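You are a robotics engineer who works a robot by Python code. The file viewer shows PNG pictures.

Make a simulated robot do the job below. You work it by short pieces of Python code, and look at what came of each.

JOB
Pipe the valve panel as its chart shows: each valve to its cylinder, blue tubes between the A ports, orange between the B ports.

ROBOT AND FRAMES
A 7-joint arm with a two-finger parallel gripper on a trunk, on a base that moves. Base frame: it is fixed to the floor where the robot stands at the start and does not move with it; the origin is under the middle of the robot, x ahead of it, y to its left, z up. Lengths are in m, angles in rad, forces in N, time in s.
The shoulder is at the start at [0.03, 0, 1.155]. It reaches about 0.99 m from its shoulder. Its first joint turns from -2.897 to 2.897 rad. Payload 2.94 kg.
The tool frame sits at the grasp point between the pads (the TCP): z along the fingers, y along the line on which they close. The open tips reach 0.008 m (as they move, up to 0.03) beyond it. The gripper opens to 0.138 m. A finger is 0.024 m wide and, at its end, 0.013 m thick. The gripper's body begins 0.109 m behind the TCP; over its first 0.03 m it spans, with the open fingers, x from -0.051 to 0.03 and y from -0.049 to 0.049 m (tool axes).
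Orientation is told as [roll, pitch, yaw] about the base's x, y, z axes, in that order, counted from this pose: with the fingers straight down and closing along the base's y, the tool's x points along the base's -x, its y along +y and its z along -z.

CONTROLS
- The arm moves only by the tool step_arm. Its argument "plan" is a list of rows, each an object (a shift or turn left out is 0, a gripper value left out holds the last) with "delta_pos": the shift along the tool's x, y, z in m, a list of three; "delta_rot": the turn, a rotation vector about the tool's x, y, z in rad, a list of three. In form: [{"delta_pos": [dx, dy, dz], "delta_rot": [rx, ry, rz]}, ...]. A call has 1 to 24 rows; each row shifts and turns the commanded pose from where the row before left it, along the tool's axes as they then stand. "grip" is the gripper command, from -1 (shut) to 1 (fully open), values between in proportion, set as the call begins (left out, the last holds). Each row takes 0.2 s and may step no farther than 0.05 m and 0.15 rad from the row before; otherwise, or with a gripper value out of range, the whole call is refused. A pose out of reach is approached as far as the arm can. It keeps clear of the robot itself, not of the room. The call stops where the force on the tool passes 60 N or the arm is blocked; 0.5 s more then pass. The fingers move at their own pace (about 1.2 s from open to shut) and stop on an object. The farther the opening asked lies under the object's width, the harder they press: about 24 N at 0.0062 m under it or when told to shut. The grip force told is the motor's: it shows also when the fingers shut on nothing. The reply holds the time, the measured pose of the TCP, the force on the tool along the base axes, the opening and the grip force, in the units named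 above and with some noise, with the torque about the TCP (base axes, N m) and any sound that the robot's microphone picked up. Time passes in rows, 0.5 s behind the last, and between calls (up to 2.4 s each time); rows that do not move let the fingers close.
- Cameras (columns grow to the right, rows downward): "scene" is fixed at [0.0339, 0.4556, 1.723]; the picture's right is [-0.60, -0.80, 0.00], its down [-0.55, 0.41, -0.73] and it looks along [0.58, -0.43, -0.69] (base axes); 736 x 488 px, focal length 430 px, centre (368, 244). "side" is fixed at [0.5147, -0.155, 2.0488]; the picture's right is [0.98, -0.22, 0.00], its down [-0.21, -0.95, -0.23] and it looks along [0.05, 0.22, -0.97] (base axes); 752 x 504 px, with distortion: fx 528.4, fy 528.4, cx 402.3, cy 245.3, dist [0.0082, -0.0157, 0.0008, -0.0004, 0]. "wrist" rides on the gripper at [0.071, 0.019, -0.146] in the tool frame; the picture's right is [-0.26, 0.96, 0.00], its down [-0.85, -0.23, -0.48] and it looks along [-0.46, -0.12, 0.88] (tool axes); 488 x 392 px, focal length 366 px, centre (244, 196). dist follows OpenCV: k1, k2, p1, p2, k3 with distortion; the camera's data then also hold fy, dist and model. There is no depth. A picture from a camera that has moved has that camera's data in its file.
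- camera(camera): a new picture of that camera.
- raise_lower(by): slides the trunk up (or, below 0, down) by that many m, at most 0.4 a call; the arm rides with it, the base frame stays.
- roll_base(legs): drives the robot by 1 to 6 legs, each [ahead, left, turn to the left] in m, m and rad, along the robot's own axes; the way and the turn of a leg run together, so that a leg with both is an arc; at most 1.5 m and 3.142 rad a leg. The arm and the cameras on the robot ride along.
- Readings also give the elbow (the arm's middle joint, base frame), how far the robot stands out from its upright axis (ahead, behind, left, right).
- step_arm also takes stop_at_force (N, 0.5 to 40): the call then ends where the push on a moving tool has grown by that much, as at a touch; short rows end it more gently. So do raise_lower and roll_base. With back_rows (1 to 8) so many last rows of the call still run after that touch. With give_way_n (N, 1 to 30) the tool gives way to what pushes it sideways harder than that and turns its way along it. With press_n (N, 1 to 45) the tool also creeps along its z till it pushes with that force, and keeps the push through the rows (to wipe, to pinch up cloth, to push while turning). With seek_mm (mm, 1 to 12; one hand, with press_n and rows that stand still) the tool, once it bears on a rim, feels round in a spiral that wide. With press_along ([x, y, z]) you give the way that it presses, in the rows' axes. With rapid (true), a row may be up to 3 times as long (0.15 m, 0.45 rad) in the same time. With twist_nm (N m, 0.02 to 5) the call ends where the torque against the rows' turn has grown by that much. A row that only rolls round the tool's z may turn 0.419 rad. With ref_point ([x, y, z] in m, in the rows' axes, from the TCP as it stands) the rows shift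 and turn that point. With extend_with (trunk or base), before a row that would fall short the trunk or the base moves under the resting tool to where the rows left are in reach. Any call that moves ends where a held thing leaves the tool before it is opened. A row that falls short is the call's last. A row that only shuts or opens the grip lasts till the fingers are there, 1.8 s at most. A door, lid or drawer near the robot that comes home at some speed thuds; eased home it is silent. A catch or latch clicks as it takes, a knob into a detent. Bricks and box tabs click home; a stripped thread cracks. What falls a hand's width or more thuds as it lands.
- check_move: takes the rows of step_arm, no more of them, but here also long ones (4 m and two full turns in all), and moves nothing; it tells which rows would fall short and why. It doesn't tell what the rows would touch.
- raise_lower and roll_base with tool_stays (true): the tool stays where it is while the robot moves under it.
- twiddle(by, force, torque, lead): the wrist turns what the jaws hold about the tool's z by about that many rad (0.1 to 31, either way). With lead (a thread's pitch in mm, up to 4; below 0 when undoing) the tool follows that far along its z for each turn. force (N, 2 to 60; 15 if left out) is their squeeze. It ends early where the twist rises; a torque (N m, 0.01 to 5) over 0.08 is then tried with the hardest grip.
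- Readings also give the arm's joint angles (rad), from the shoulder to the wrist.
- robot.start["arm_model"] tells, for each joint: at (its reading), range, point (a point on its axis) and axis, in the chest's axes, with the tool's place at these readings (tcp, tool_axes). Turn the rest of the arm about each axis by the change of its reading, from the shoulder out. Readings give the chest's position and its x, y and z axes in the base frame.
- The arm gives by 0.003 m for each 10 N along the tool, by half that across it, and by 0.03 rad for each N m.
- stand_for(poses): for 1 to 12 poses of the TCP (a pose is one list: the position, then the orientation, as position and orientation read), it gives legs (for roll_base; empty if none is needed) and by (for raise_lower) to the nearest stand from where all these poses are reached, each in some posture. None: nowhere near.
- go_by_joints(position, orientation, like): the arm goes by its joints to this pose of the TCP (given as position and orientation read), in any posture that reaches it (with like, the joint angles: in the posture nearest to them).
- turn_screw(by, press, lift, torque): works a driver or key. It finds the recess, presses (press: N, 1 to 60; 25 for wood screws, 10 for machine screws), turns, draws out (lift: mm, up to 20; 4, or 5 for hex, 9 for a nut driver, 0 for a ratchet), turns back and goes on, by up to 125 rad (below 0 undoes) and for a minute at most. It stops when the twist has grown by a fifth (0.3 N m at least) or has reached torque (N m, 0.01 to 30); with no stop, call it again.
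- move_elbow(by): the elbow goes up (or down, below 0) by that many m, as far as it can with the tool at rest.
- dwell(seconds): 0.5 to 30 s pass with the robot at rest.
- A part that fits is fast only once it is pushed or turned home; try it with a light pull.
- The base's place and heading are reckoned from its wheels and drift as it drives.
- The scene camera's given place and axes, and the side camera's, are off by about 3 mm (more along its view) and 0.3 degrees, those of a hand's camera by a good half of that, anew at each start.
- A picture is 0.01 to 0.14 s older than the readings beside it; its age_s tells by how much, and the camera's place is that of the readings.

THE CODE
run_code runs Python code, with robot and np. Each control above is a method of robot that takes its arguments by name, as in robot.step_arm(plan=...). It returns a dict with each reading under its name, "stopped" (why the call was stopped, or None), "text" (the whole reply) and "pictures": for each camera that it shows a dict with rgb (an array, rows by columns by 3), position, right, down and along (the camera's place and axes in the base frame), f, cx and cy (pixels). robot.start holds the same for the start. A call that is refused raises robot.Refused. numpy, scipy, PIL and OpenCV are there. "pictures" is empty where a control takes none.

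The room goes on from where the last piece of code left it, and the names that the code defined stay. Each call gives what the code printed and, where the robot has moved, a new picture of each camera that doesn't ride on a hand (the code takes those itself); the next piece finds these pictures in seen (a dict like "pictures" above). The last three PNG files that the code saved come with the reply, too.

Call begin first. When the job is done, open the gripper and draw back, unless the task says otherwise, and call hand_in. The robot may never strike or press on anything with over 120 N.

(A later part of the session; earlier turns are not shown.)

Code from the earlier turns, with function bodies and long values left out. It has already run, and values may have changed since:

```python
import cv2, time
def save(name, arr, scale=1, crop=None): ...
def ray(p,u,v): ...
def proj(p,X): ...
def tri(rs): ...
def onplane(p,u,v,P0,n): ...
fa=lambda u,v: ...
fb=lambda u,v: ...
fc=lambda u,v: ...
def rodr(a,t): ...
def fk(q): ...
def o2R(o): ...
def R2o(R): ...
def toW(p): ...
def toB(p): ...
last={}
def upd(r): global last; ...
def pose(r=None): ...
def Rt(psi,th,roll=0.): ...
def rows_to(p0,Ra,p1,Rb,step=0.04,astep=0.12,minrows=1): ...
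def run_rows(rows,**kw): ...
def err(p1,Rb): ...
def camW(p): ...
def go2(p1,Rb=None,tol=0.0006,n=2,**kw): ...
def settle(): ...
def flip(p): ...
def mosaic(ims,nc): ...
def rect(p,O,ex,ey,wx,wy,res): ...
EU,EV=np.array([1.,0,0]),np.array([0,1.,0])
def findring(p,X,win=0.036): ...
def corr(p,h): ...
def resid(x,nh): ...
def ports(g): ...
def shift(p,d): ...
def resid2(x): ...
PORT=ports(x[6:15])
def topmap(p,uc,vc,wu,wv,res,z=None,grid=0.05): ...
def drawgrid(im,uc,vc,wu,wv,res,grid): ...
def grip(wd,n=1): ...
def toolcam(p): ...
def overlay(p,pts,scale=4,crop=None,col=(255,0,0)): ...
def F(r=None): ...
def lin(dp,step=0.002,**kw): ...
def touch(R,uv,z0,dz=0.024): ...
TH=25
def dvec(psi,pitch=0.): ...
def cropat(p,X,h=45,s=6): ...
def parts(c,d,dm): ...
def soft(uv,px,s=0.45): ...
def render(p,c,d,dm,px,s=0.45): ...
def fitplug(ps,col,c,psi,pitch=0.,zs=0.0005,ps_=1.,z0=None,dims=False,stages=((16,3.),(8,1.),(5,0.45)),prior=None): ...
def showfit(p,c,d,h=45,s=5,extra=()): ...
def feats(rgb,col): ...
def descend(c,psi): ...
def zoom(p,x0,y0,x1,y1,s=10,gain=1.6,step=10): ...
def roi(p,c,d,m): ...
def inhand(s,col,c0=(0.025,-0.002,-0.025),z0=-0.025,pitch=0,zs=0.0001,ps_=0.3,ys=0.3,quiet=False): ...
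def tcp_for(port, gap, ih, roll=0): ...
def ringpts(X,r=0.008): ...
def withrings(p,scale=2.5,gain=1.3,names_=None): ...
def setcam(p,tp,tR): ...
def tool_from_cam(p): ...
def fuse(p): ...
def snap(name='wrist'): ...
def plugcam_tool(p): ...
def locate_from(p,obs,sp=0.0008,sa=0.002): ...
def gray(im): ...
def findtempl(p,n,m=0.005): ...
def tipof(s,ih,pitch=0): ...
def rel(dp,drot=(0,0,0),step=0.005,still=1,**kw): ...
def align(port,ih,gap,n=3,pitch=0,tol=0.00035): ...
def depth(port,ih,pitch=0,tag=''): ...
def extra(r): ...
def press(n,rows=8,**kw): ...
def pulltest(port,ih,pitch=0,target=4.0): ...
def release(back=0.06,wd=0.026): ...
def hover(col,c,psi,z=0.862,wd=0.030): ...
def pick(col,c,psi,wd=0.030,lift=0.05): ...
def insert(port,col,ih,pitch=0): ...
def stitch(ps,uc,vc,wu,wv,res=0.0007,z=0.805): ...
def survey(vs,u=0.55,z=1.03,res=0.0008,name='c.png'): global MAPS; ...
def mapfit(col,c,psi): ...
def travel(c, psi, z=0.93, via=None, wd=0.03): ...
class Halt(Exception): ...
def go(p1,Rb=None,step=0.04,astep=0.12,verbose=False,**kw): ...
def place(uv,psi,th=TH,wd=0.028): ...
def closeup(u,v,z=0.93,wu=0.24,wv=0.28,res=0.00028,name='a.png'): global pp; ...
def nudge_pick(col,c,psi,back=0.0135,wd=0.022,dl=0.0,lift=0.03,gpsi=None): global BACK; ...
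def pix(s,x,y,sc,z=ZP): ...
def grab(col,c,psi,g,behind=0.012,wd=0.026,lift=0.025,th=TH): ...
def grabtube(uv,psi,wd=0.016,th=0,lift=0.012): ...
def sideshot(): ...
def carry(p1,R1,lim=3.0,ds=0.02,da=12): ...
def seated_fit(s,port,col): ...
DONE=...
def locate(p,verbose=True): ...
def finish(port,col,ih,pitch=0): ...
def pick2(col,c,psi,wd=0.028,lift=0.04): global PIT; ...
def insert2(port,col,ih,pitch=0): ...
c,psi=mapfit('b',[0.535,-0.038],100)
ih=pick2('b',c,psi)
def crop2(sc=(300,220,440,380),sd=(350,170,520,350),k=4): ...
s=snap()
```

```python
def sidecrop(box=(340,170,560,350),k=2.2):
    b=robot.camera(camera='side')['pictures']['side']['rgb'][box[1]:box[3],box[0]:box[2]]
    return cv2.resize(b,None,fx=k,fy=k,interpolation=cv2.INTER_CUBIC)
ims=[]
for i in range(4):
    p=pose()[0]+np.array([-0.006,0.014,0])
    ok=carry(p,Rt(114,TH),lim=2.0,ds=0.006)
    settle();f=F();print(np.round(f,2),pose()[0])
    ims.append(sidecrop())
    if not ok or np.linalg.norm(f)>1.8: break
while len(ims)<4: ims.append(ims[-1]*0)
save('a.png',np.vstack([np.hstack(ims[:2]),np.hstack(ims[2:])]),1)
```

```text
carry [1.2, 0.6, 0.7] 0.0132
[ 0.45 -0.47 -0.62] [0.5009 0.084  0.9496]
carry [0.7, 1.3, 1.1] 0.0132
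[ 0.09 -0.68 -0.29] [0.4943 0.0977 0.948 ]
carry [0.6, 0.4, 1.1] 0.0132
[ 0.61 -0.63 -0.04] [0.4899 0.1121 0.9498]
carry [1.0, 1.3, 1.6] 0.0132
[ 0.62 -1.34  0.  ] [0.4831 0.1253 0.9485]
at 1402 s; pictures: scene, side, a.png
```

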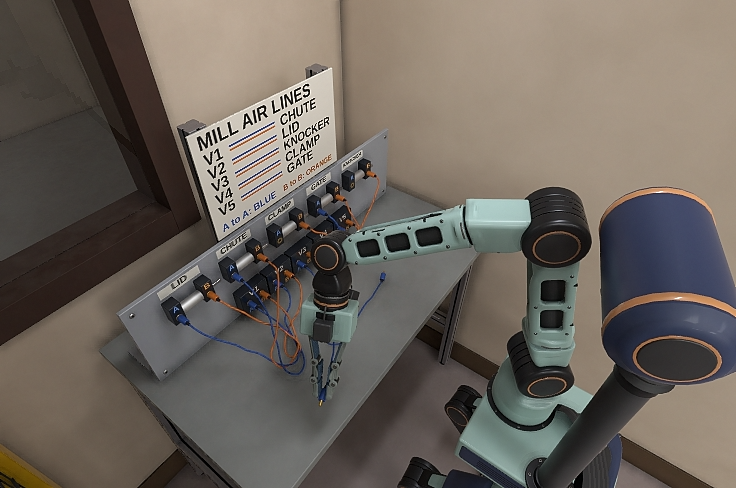

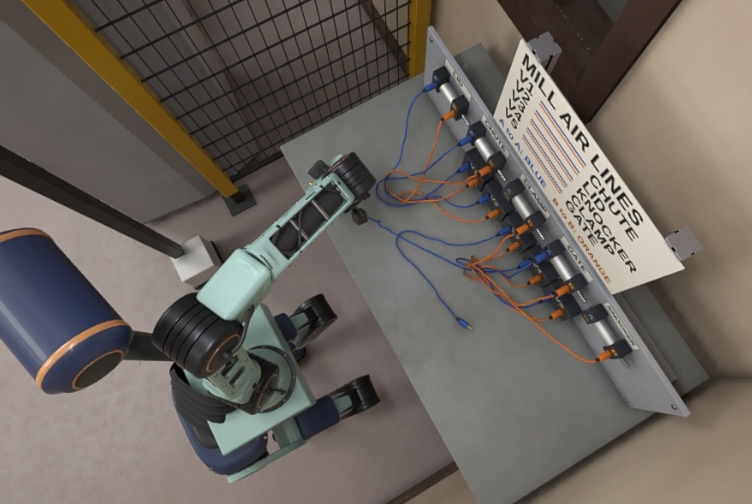

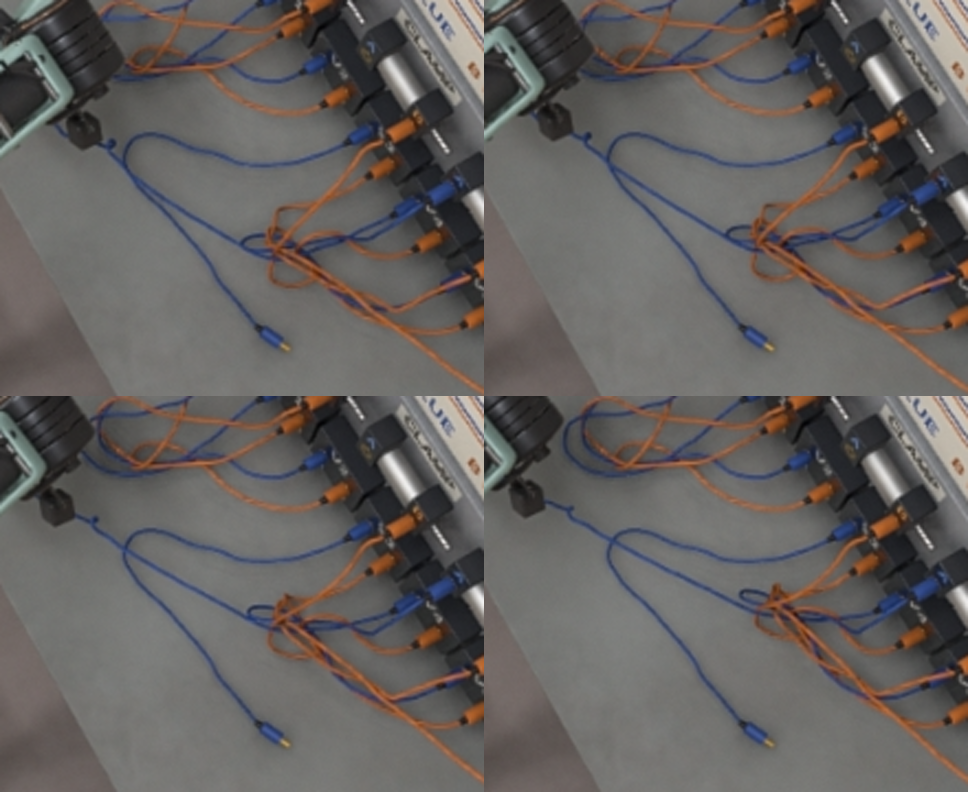

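```python
ims=[]
for i in range(4):
    p=pose()[0]+np.array([-0.0035,0.007,0])
    ok=carry(p,Rt(116,TH),lim=3.0,ds=0.004)
    settle();f=F();print(np.round(f,2),pose()[0])
    ims.append(sidecrop((320,160,540,340)))
    if not ok or np.linalg.norm(f)>2.5: break
while len(ims)<4: ims.append(ims[-1]*0)
save('a.png',np.vstack([np.hstack(ims[:2]),np.hstack(ims[2:])]),1)
s=snap();f_=inhand(s,'b',c0=ih,z0=ih[2],pitch=0)
```

```text
carry [1.1, 1.8] 0.0132
[ 0.75 -1.56 -0.62] [0.4785 0.1332 0.949 ]
carry [1.6, 2.1] 0.0132
[ 1.09 -1.14 -0.75] [0.4741 0.1392 0.948 ]
carry halted [2.4, 3.2] [ 1.959  -2.4929 -0.68  ] [0.4707 0.1481 0.9487] 0.0132
[ 1.88 -2.27 -0.57] [0.4707 0.1481 0.9487]
inhand [ 23.13  -0.67 -24.43] yaw -0.0 pitch 0.6 cost 0.079 w 0.0132
at 1410 s; pictures: scene, side, a.png
```

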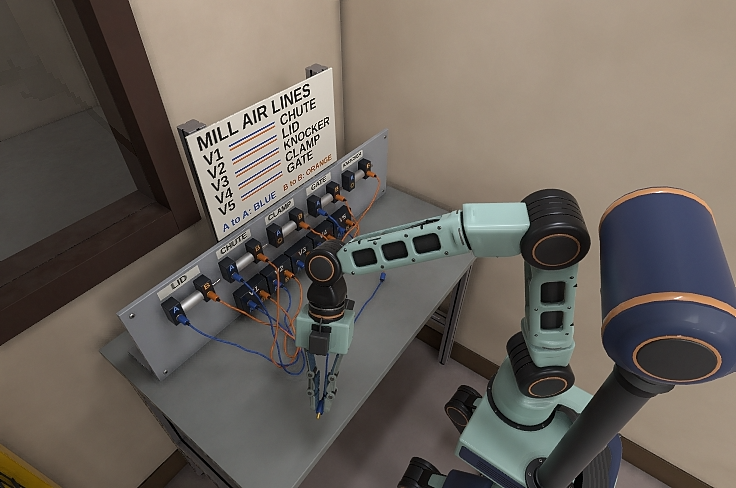

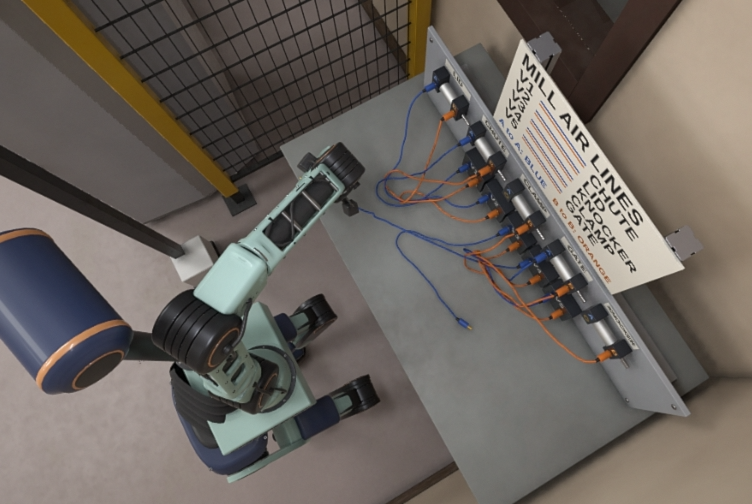

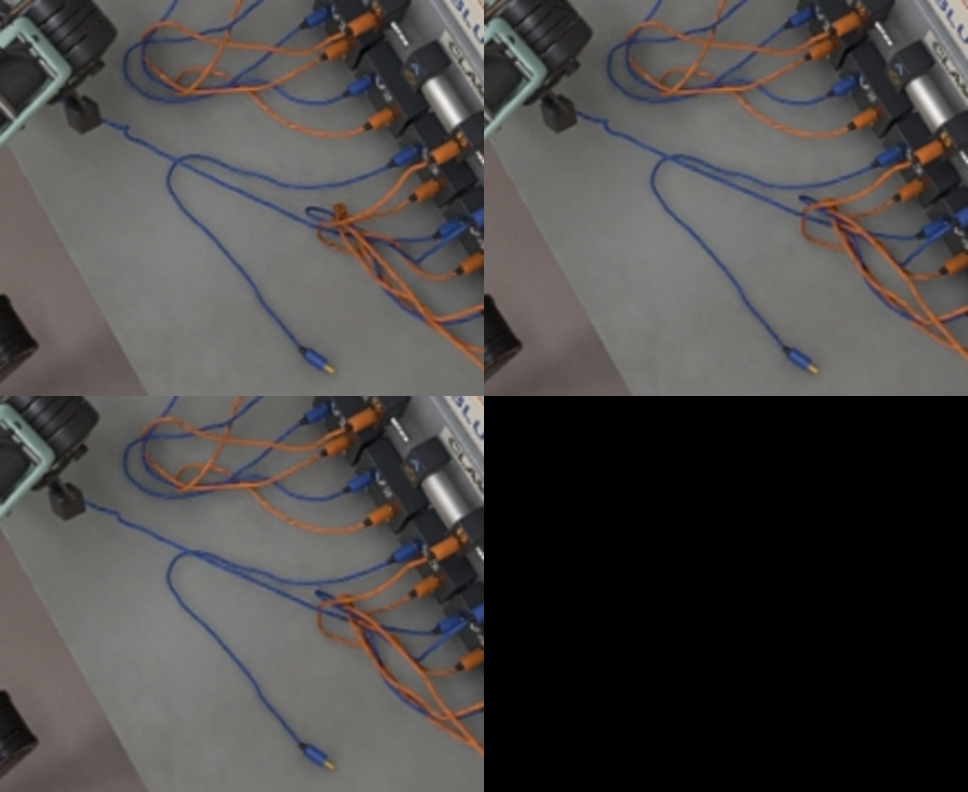

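```python
ok=carry([0.50,0.09,0.955],Rt(110,TH),lim=3.3)
if ok: ok=carry([0.55,0.0,0.97],Rt(85,20),lim=3)
if ok: ok=carry([0.62,-0.07,0.99],Rt(45,17),lim=3)
if ok: ok=carry([0.69,-0.099,1.0],Rt(5,20),lim=3)
if ok: ok=carry([0.73,-0.099,1.0],Rt(0,TH),lim=3)
settle();s=snap();f_=inhand(s,'b',c0=ih,z0=ih[2],pitch=0)
save('c.png',withrings(s,2))
save('a.png',sidecrop((380,170,620,370),4),1)
print(last['joint angles'])
```

```text
carry [1.1, 0.6, 1.2, 1.3] 0.0125
carry [0.4, 0.8, 0.9, 1.2, 0.7, 0.4] 0.0125
carry [0.9, 0.7, 1.0, 0.9, 0.3, 0.4] 0.0135
carry [0.5, 1.3, 1.1, 0.7] 0.0135
carry [0.6, 0.8] 0.0135
inhand [ 22.03  -0.41 -24.44] yaw 0.3 pitch 0.5 cost 0.106 w 0.0135
[-0.59, 0.244, -0.539, 1.613, 0.106, 0.883, 0.04]
at 1430 s; pictures: scene, side, c.png, a.png
```

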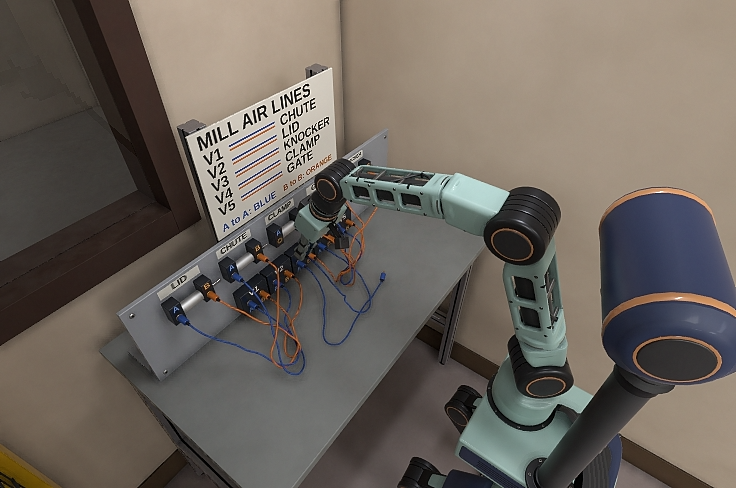

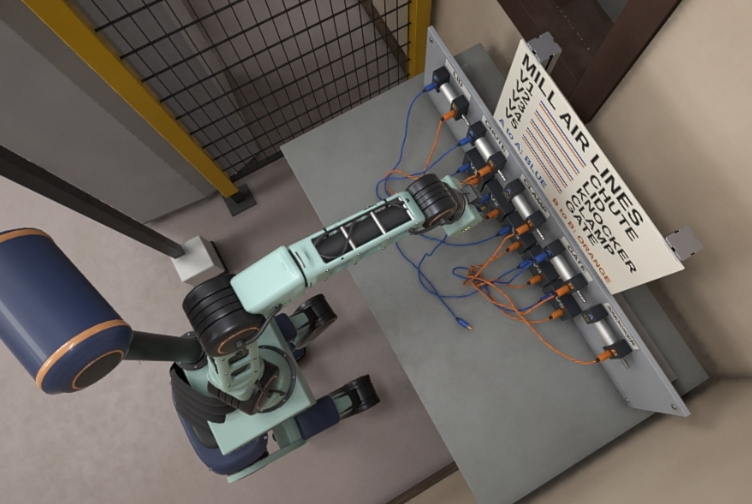

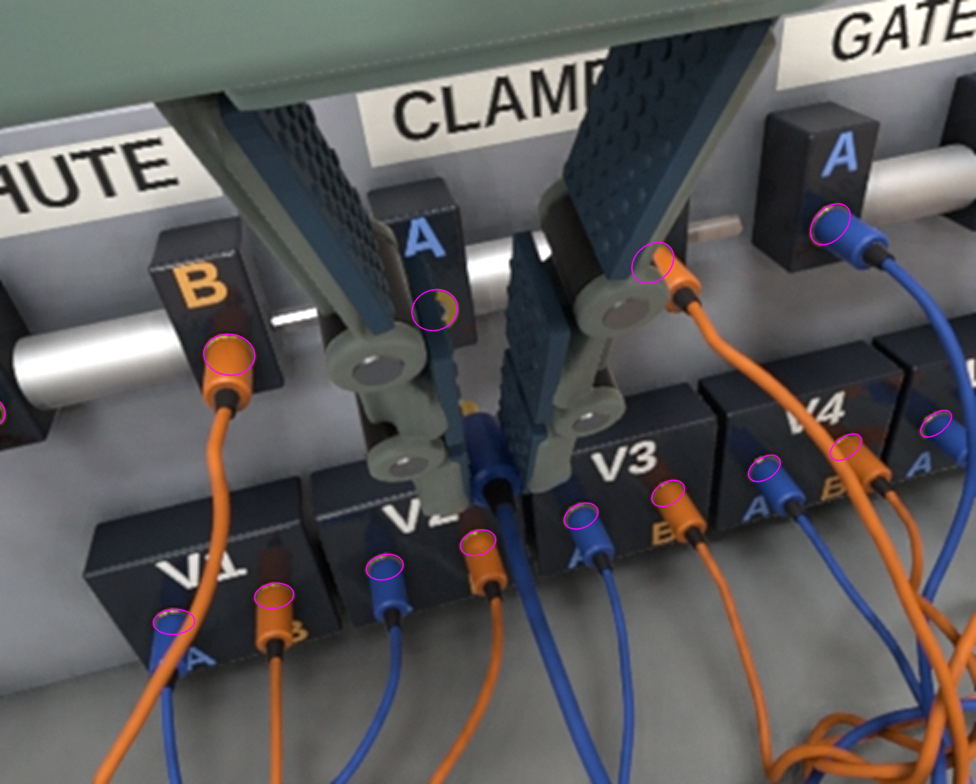

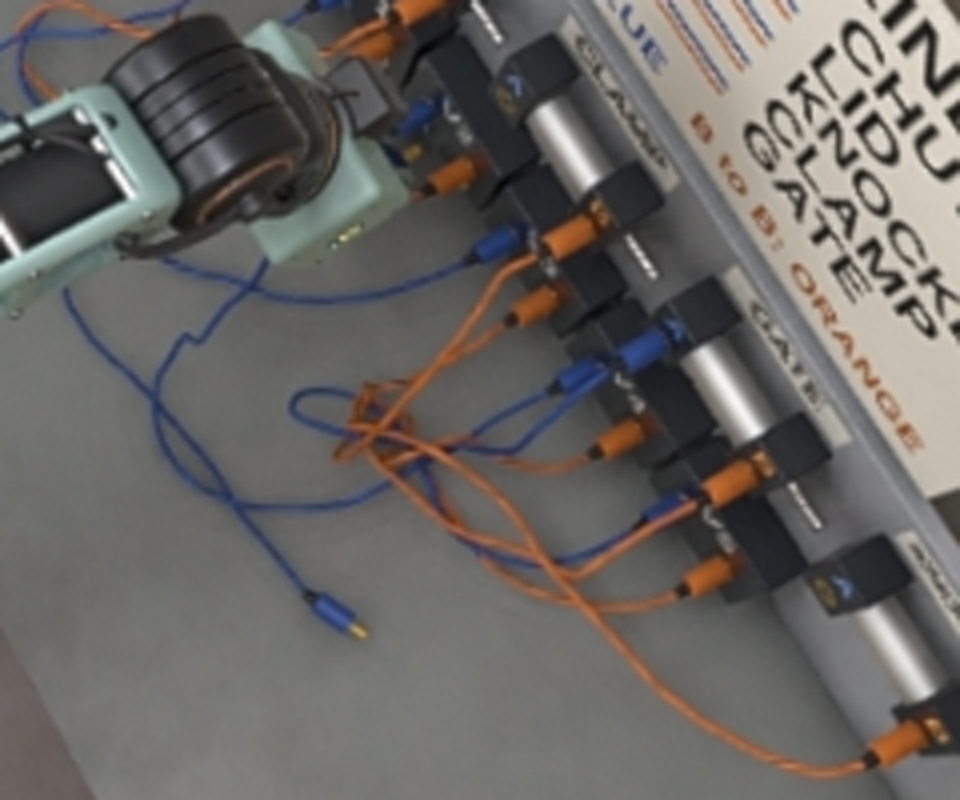

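```python
r_=insert2('CLAMPA','b',ih,PIT)
print(r_,DONE.keys(),pose()[0],last['grip_width'])
```

```text
F before [0.  0.4 0.1]
inhand [ 22.29  -0.63 -24.42] yaw 0.1 pitch 0.9 cost 0.133 w 0.0135
 align 5 [11.94  0.15 -1.13] [-0.    0.36  0.08]
 align 4 [-0.28  1.21  1.  ] [ 0.   -0.12  0.02]
 align 4 [-0.11 -0.56 -0.02] [ 0.   -0.3   0.01]
  touch tip-port mm [2.97 0.12 0.36] F [-0.4  1.3  0.2] T [-0.02, -0.01, -0.02] w 0.0135 n 4
  press 16 heard: snap | stops so far: 1
  pressed tip-port mm [11.23  0.15  0.26] F [-9.4 -0.5  2.1] T [-0.07, 0.25, 0.0] w 0.0135 n 4
inhand [ 22.26  -0.49 -24.44] yaw 0.4 pitch 0.2 cost 0.136 w 0.0135
  pulled tip-port mm [11.27  0.16  0.32] F [ 3.1 -0.7  0.3] T [0.0, -0.1, -0.06] w 0.0135 n 4
  released [ 0.7  0.5 -0.2] stops so far: 1
True dict_keys(['V1A', 'V1B', 'V2A', 'V2B', 'V3A', 'V3B', 'V4A', 'V4B', 'V5A', 'LIDA', 'LIDB', 'CHUTEA', 'CHUTEB', 'V5B', 'GATEA', 'GATEB', 'KNB', 'CLAMPB', 'CLAMPA']) [ 0.7694 -0.0978  1.0537] 0.026
at 1445 s; pictures: scene, side, b.png
```

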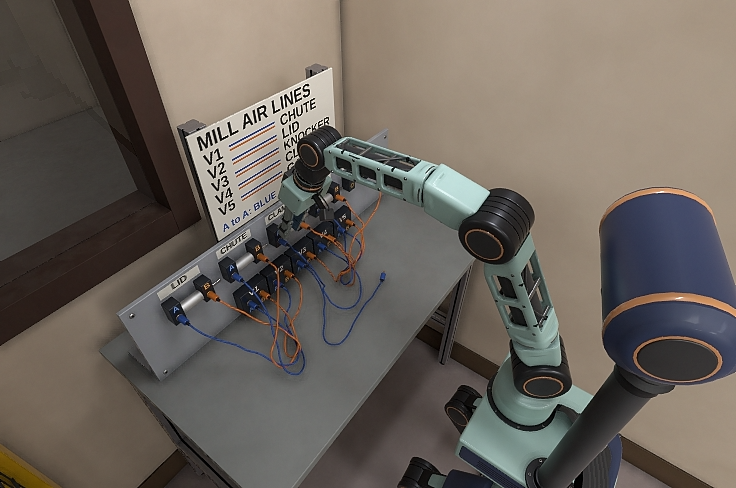

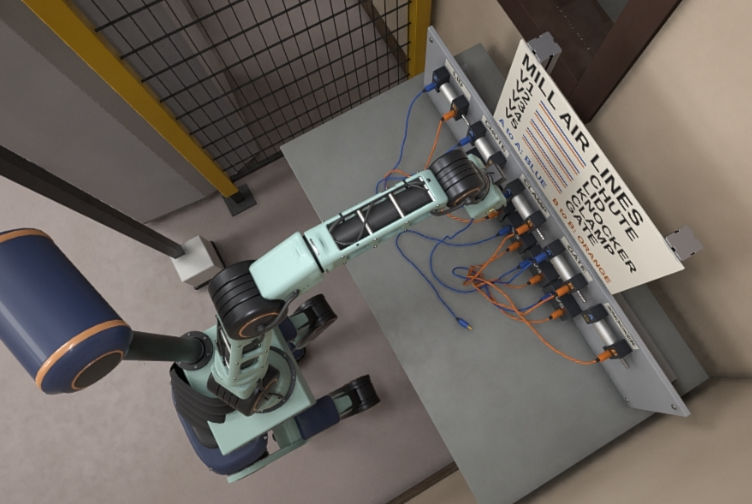

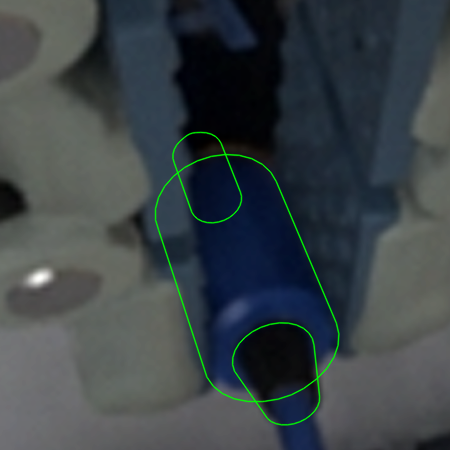

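```python
go([0.68,-0.13,1.06],Rt(0,10))
survey([-0.13,-0.26,-0.38],z=1.05,u=0.55,res=0.00055)
c,psi=mapfit('b',[0.627,-0.292],-67)
```

```text
mapfit [ 0.6254 -0.2921  0.8071] -65.8 2.1 0.034
at 1452 s; pictures: scene, side, c.png
```

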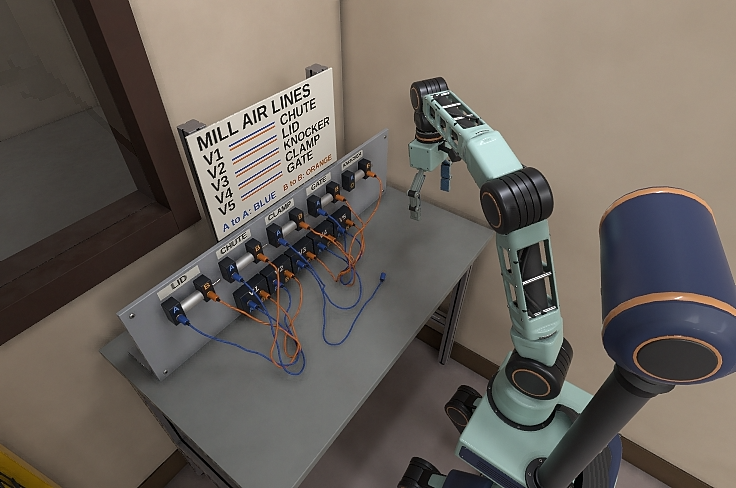

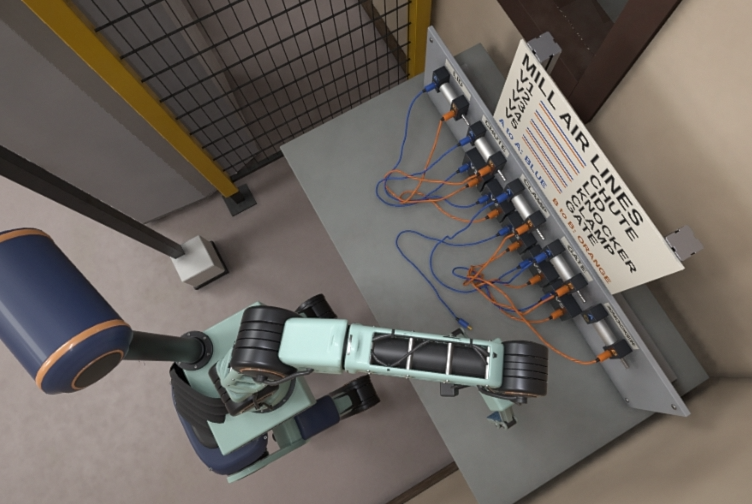

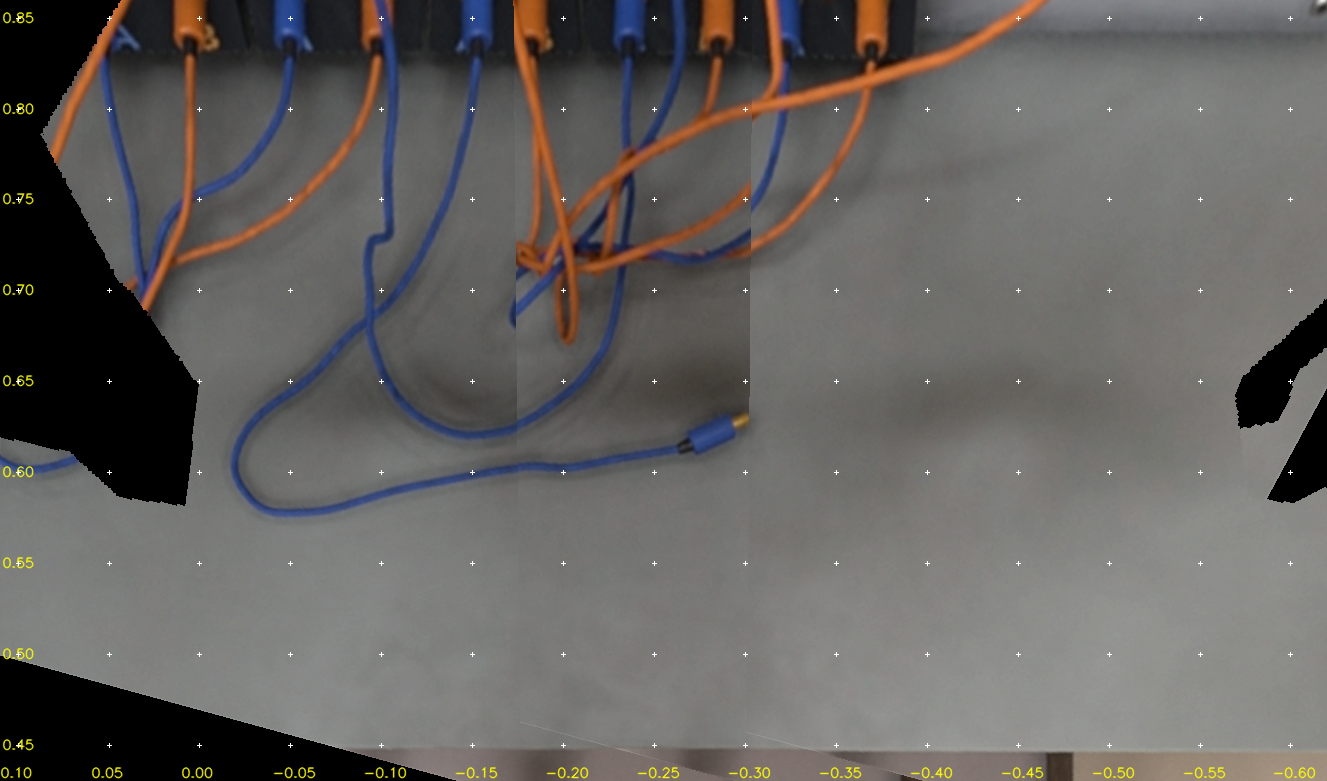

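```python
go([0.58,-0.32,1.0],Rt(-30,5),grip=-0.594)
travel(c,psi,z=0.91,via=[-50],wd=0.028)
ih=pick2('b',c,psi)
print(ih,PIT,last['grip_width'],last['joint angles'])
```

```text
plug [ 0.625  -0.2929  0.8067] -65.5 1.8 cost 0.054 q [-0.648, 0.295, -0.757, 2.018, -0.271, 0.723, 1.265]
 down True z 0.8326 open fit [ 24.2  -0.5 -24.5] -0.3 0.9 0.072
inhand [ 23.71  -0.49 -24.43] yaw 0.1 pitch 0.4 cost 0.1 w 0.0133
[ 0.0239 -0.0006 -0.0244] 0.0 0.0133 [-0.672, 0.264, -0.766, 2.023, -0.298, 0.737, 1.285]
at 1463 s; pictures: scene, side, a.png
```

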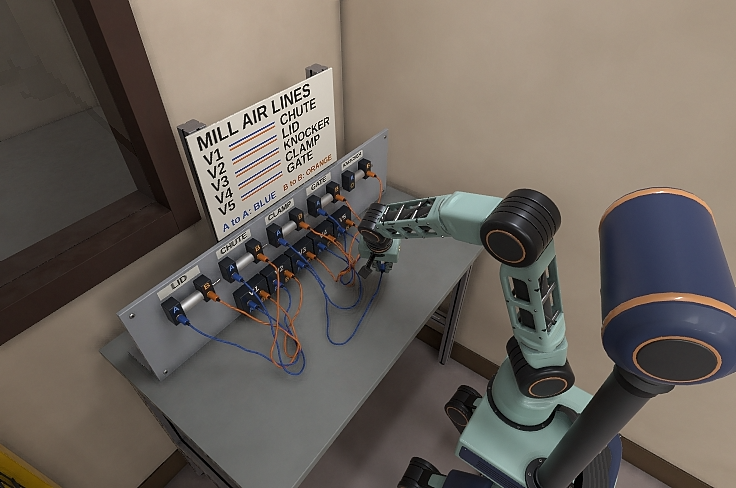

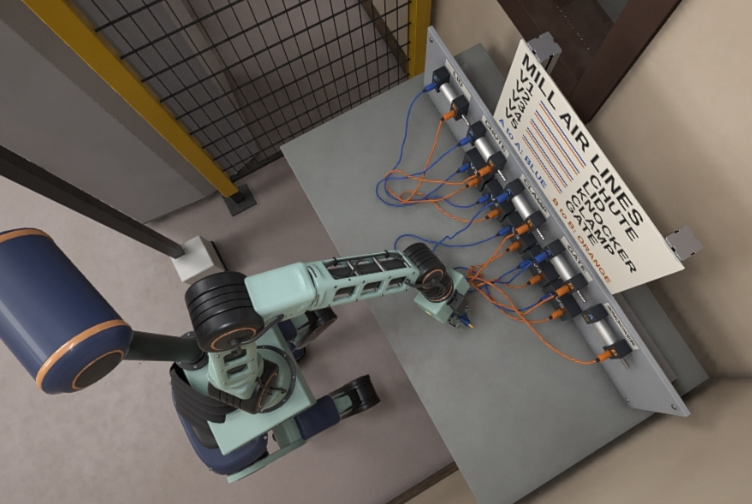

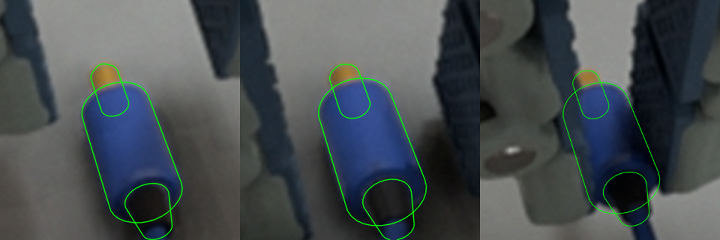

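```python
ok=carry([0.60,-0.35,0.95],Rt(-55,TH),lim=3)
if ok: ok=carry([0.63,-0.399,1.01],Rt(-25,TH),lim=3)
if ok: ok=carry([0.68,-0.399,1.02],Rt(0,TH),lim=3)
settle();s=snap();f_=inhand(s,'b',c0=ih,z0=ih[2],pitch=0)
save('c.png',withrings(s,2))
crop2(sc=(320,140,440,300),sd=(420,220,660,400))
print(last['joint angles'])
```

```text
carry [0.5, 1.0, 0.8, 0.8, 1.2, 1.1] 0.0133
carry [1.1, 1.3, 0.7, 0.8, 1.0] 0.0133
carry [0.9, 0.7, 0.5] 0.0133
inhand [ 23.42  -0.49 -24.44] yaw 0.0 pitch 0.7 cost 0.12 w 0.0133
[-0.003, 0.29, -0.681, 1.52, 0.499, 1.073, -0.799]
at 1475 s; pictures: scene, side, c.png, a.png, b.png
```

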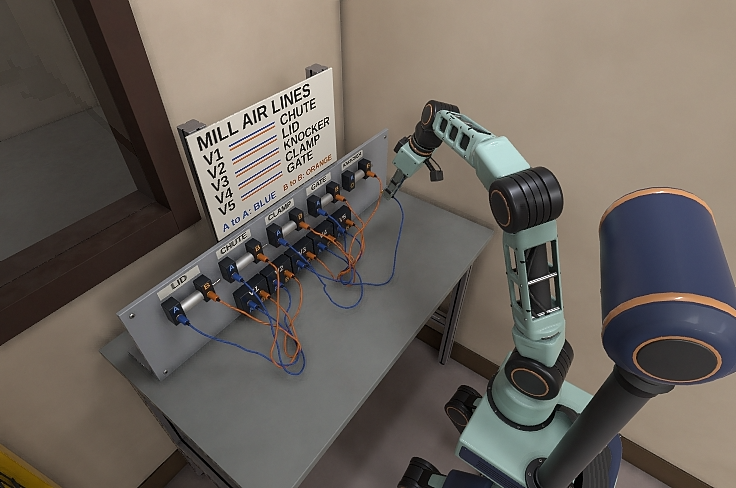

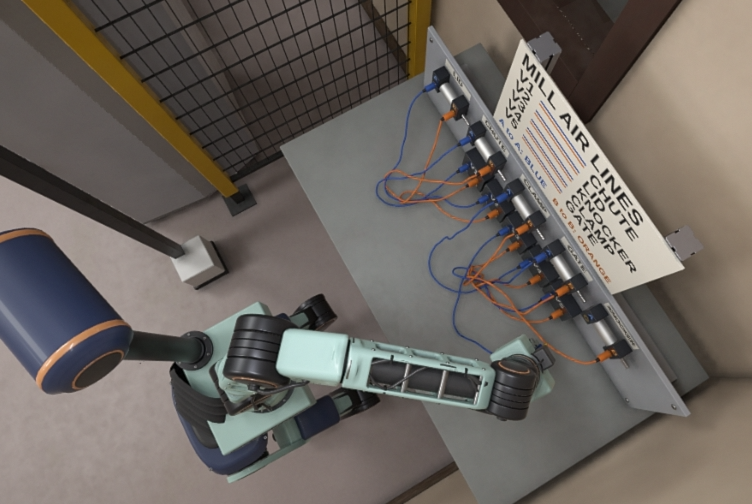

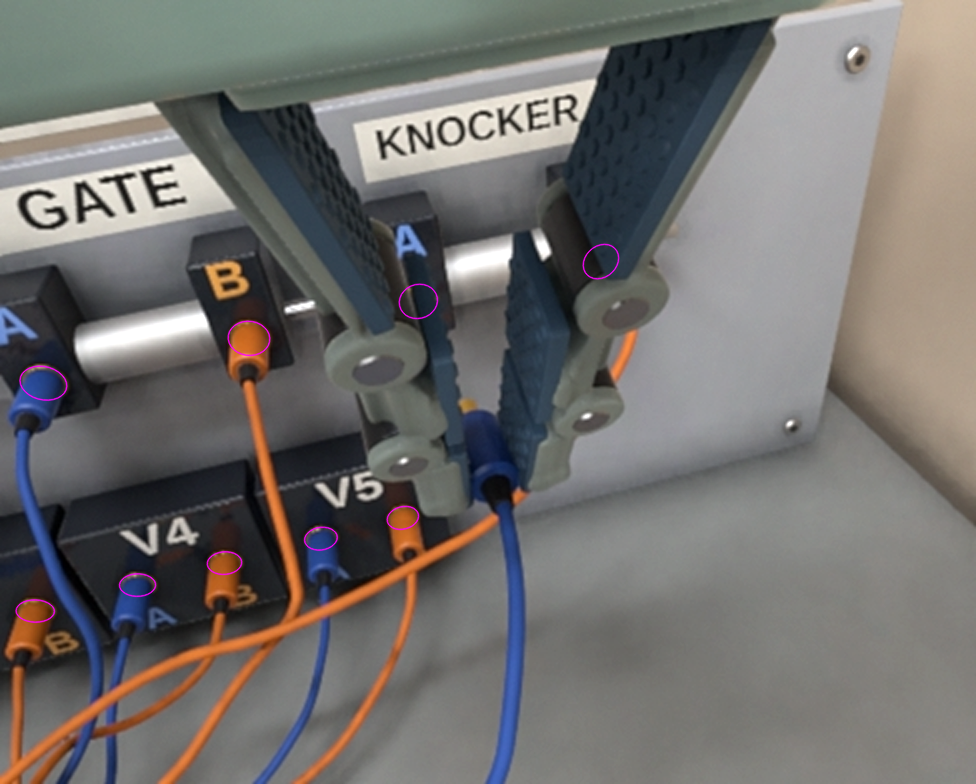

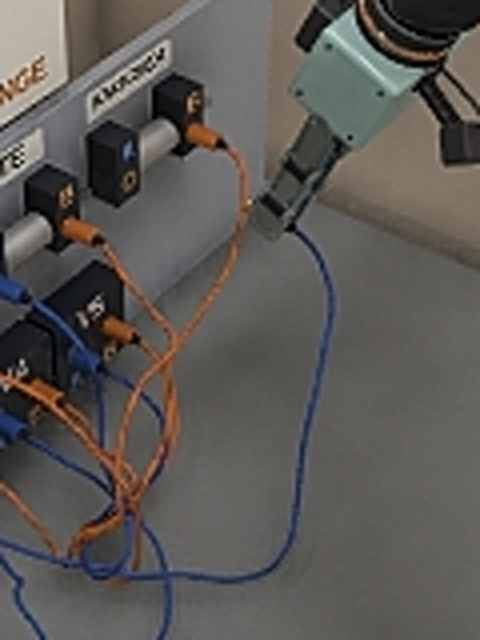

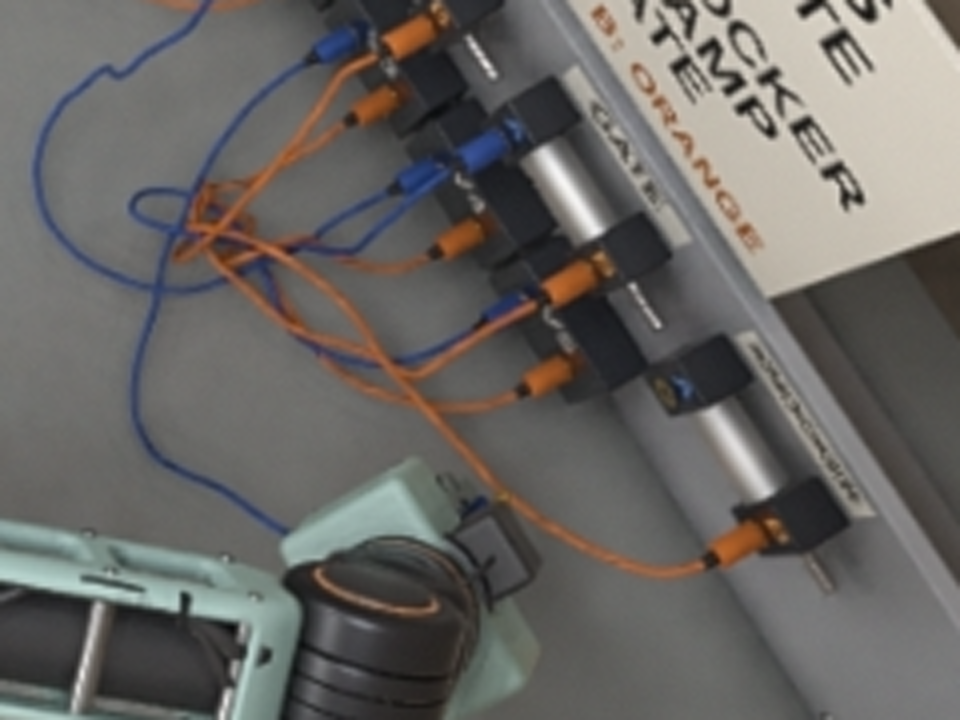

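```python
ok=carry([0.745,-0.399,1.018],Rt(0,TH),lim=3)
if ok:
    r_=insert2('KNA','b',ih,PIT)
    print(r_,len(DONE),pose()[0],last['grip_width'])
```

```text
carry [1.0, 1.5, 0.5, 1.2] 0.0133
F before [ 0.1 -0.1  0.1]
inhand [ 24.07  -0.62 -24.43] yaw 0.0 pitch 1.1 cost 0.155 w 0.0133
 align 4 [ 9.51 -0.27 -0.05] [ 0.    0.25 -0.17]
 align 4 [-0.82 -1.01 -0.  ] [ 0.    0.19 -0.23]
 align 4 [ 1.13  0.46 -0.47] [ 0.    0.26 -0.14]
  touch tip-port mm [0.96 0.22 0.35] F [-0.2  1.1  0. ] T [0.05, -0.03, 0.04] w 0.0133 n 4
NOT IN
False 19 [ 0.7827 -0.3991  1.0002] 0.0133
at 1485 s; pictures: scene, side, b.png, c.png
```

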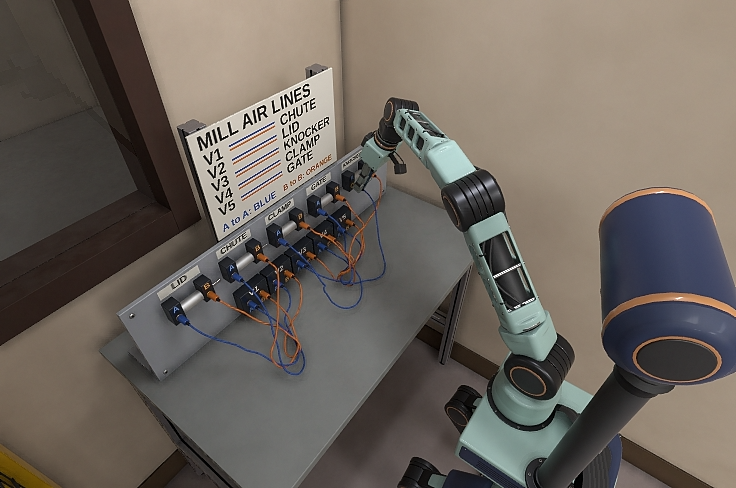

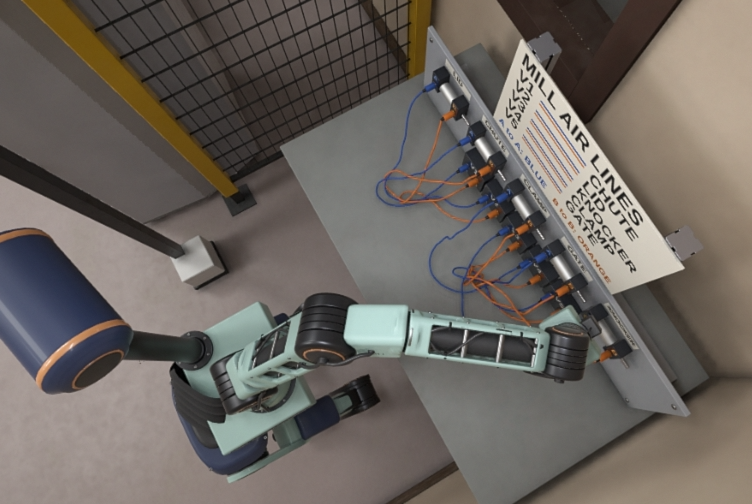

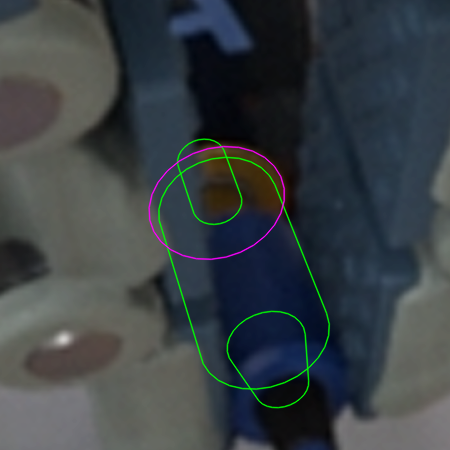

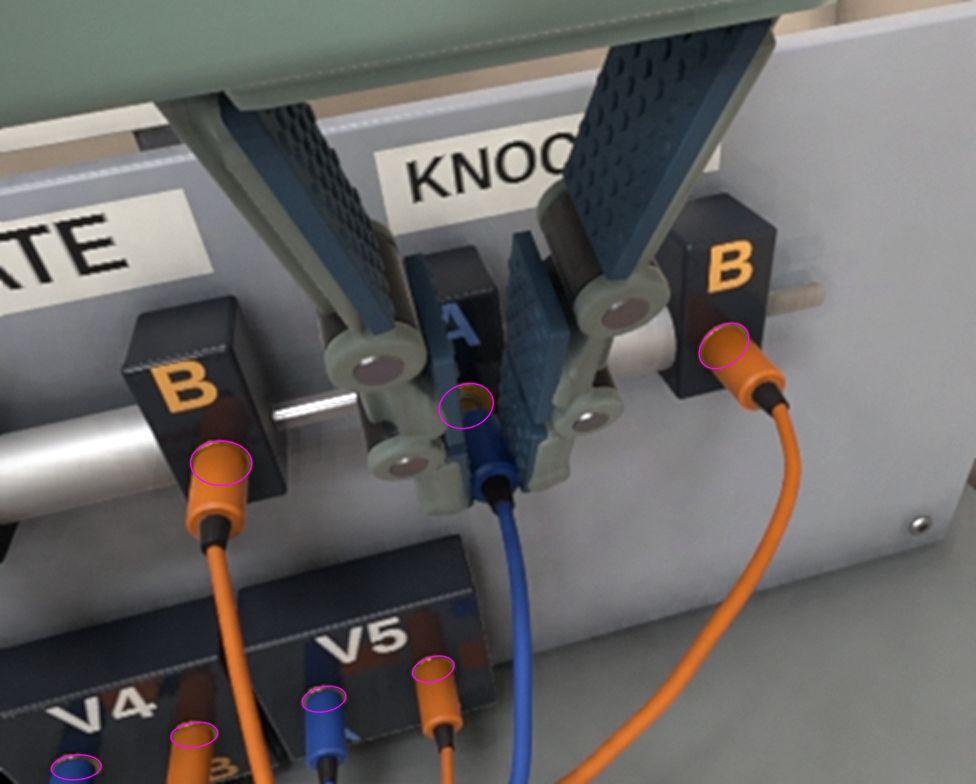

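```python
print(r_)
r=lin([0.005,0,0],0.0007,stop_at_force=4)
print(r['text'][:600])
s,e=depth('KNA',ih,PIT,'touch')
save('b.png',showfit(s,PORT['KNA'],EU,extra=[ringpts(PORT['KNA'])]))
```

```text
False
time: 1486.4
position: [0.8658, -0.1479, 0.9995]
orientation: [0.0, -0.438, 0.309]
ft_force: [-0.5, 1.0, 0.0]
ft_torque: [0.02, -0.03, 0.02]
grip_width: 0.0133
grasp_force: 24.0
joint angles: [0.068, 0.586, -0.635, 1.161, 0.623, 1.154, -0.728]
elbow: [0.4217, -0.0723, 1.2409]
joints allow a turn about the tool's z of: [3.84, -2.443]
trunk travel left (down, up): [-0.176, 0.277]
robot x, y, heading: [0.1723, -0.1123, 0.301]
stands out: [0.676, 0.283, 0.283, 0.288]
chest position: [0.1736, -0.1136, 0.9564]
chest axes: [[0.9559, 0.2938, 0.0], [-0.2938, 0.9559, -0.0001], [0.0, 0.0001, 1.0]]
stops 
  touch tip-port mm [3.05 0.2  0.35] F [-0.2  1.1  0. ] T [0.02, -0.03, 0.02] w 0.0133 n 4
at 1486 s; pictures: scene, side, b.png
```

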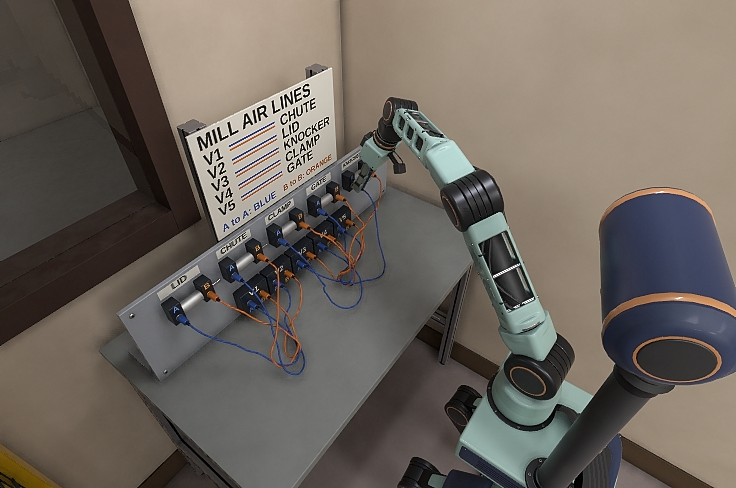

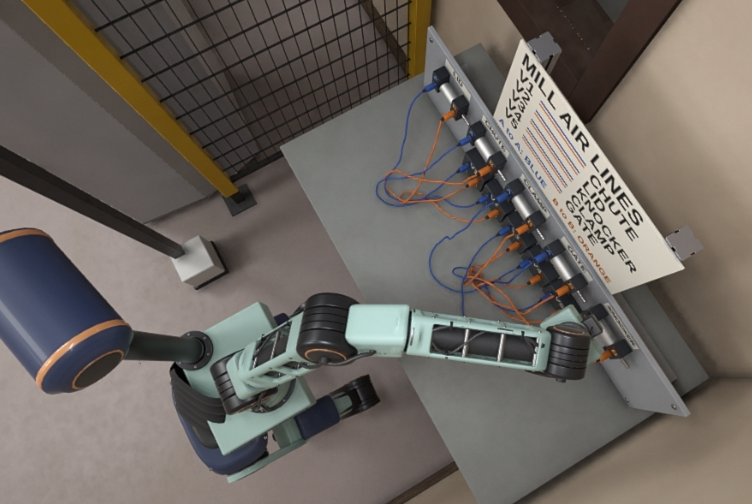

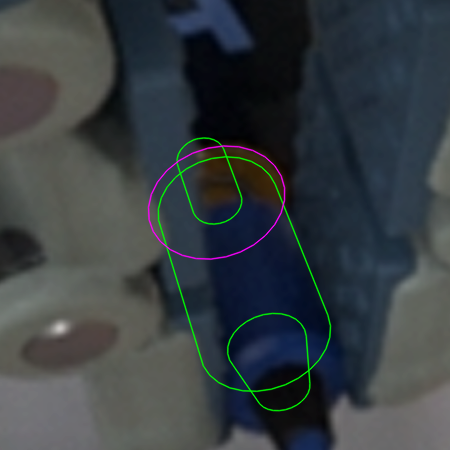

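```python
r_=finish('KNA','b',ih,PIT)
print(r_,len(DONE),pose()[0],last['grip_width'])
```

```text
press 16 heard: snap | stops so far: 1
  pressed tip-port mm [11.21  0.21  0.31] F [-9.5  2.9  0.9] T [-0.04, 0.3, 0.06] w 0.0133 n 4
inhand [ 23.32  -0.32 -24.43] yaw 0.3 pitch 0.4 cost 0.143 w 0.0133
  pulled tip-port mm [11.13  0.26  0.42] F [4.9 0.9 0.2] T [0.03, -0.13, 0.0] w 0.0133 n 4
  released [-0.4 -0.1  0.2] stops so far: 1
True 20 [ 0.7668 -0.3995  1.0527] 0.026
at 1496 s; pictures: scene, side, b.png
```

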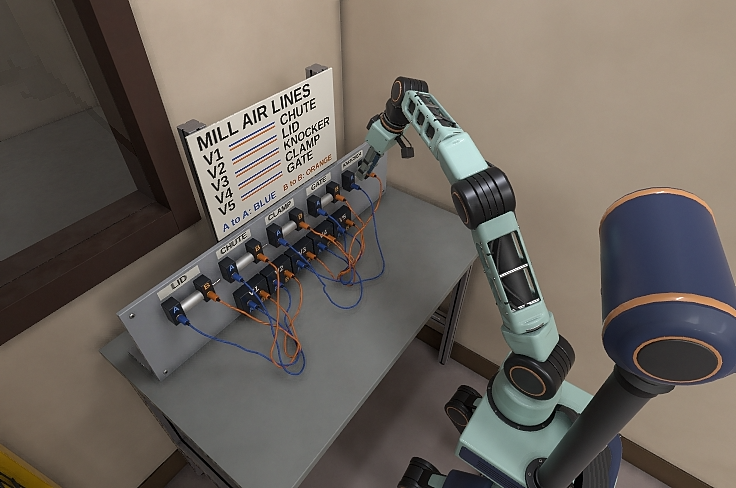

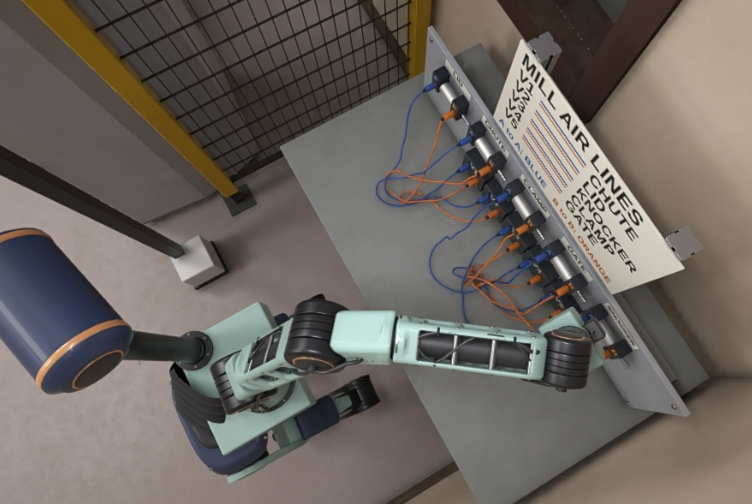

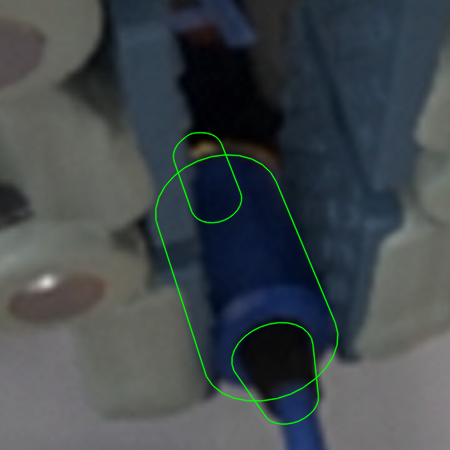

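```python
go([0.69,-0.40,1.07],Rt(0,12),grip=1.0);grip(0.138)
VIEWS=[]
for v in [-0.42,-0.29,-0.16,-0.03,0.14]:
    go([0.69,v,1.05],Rt(0,12));settle();VIEWS.append(snap())
ims=[flip(s) for s in VIEWS]
save('a.png',np.hstack([ims[1],ims[0]]),1.6)
save('b.png',np.hstack([ims[3],ims[2]]),1.6)
save('c.png',ims[4],1.6)
```

```text
at 1505 s; pictures: scene, side, a.png, b.png, c.png
```

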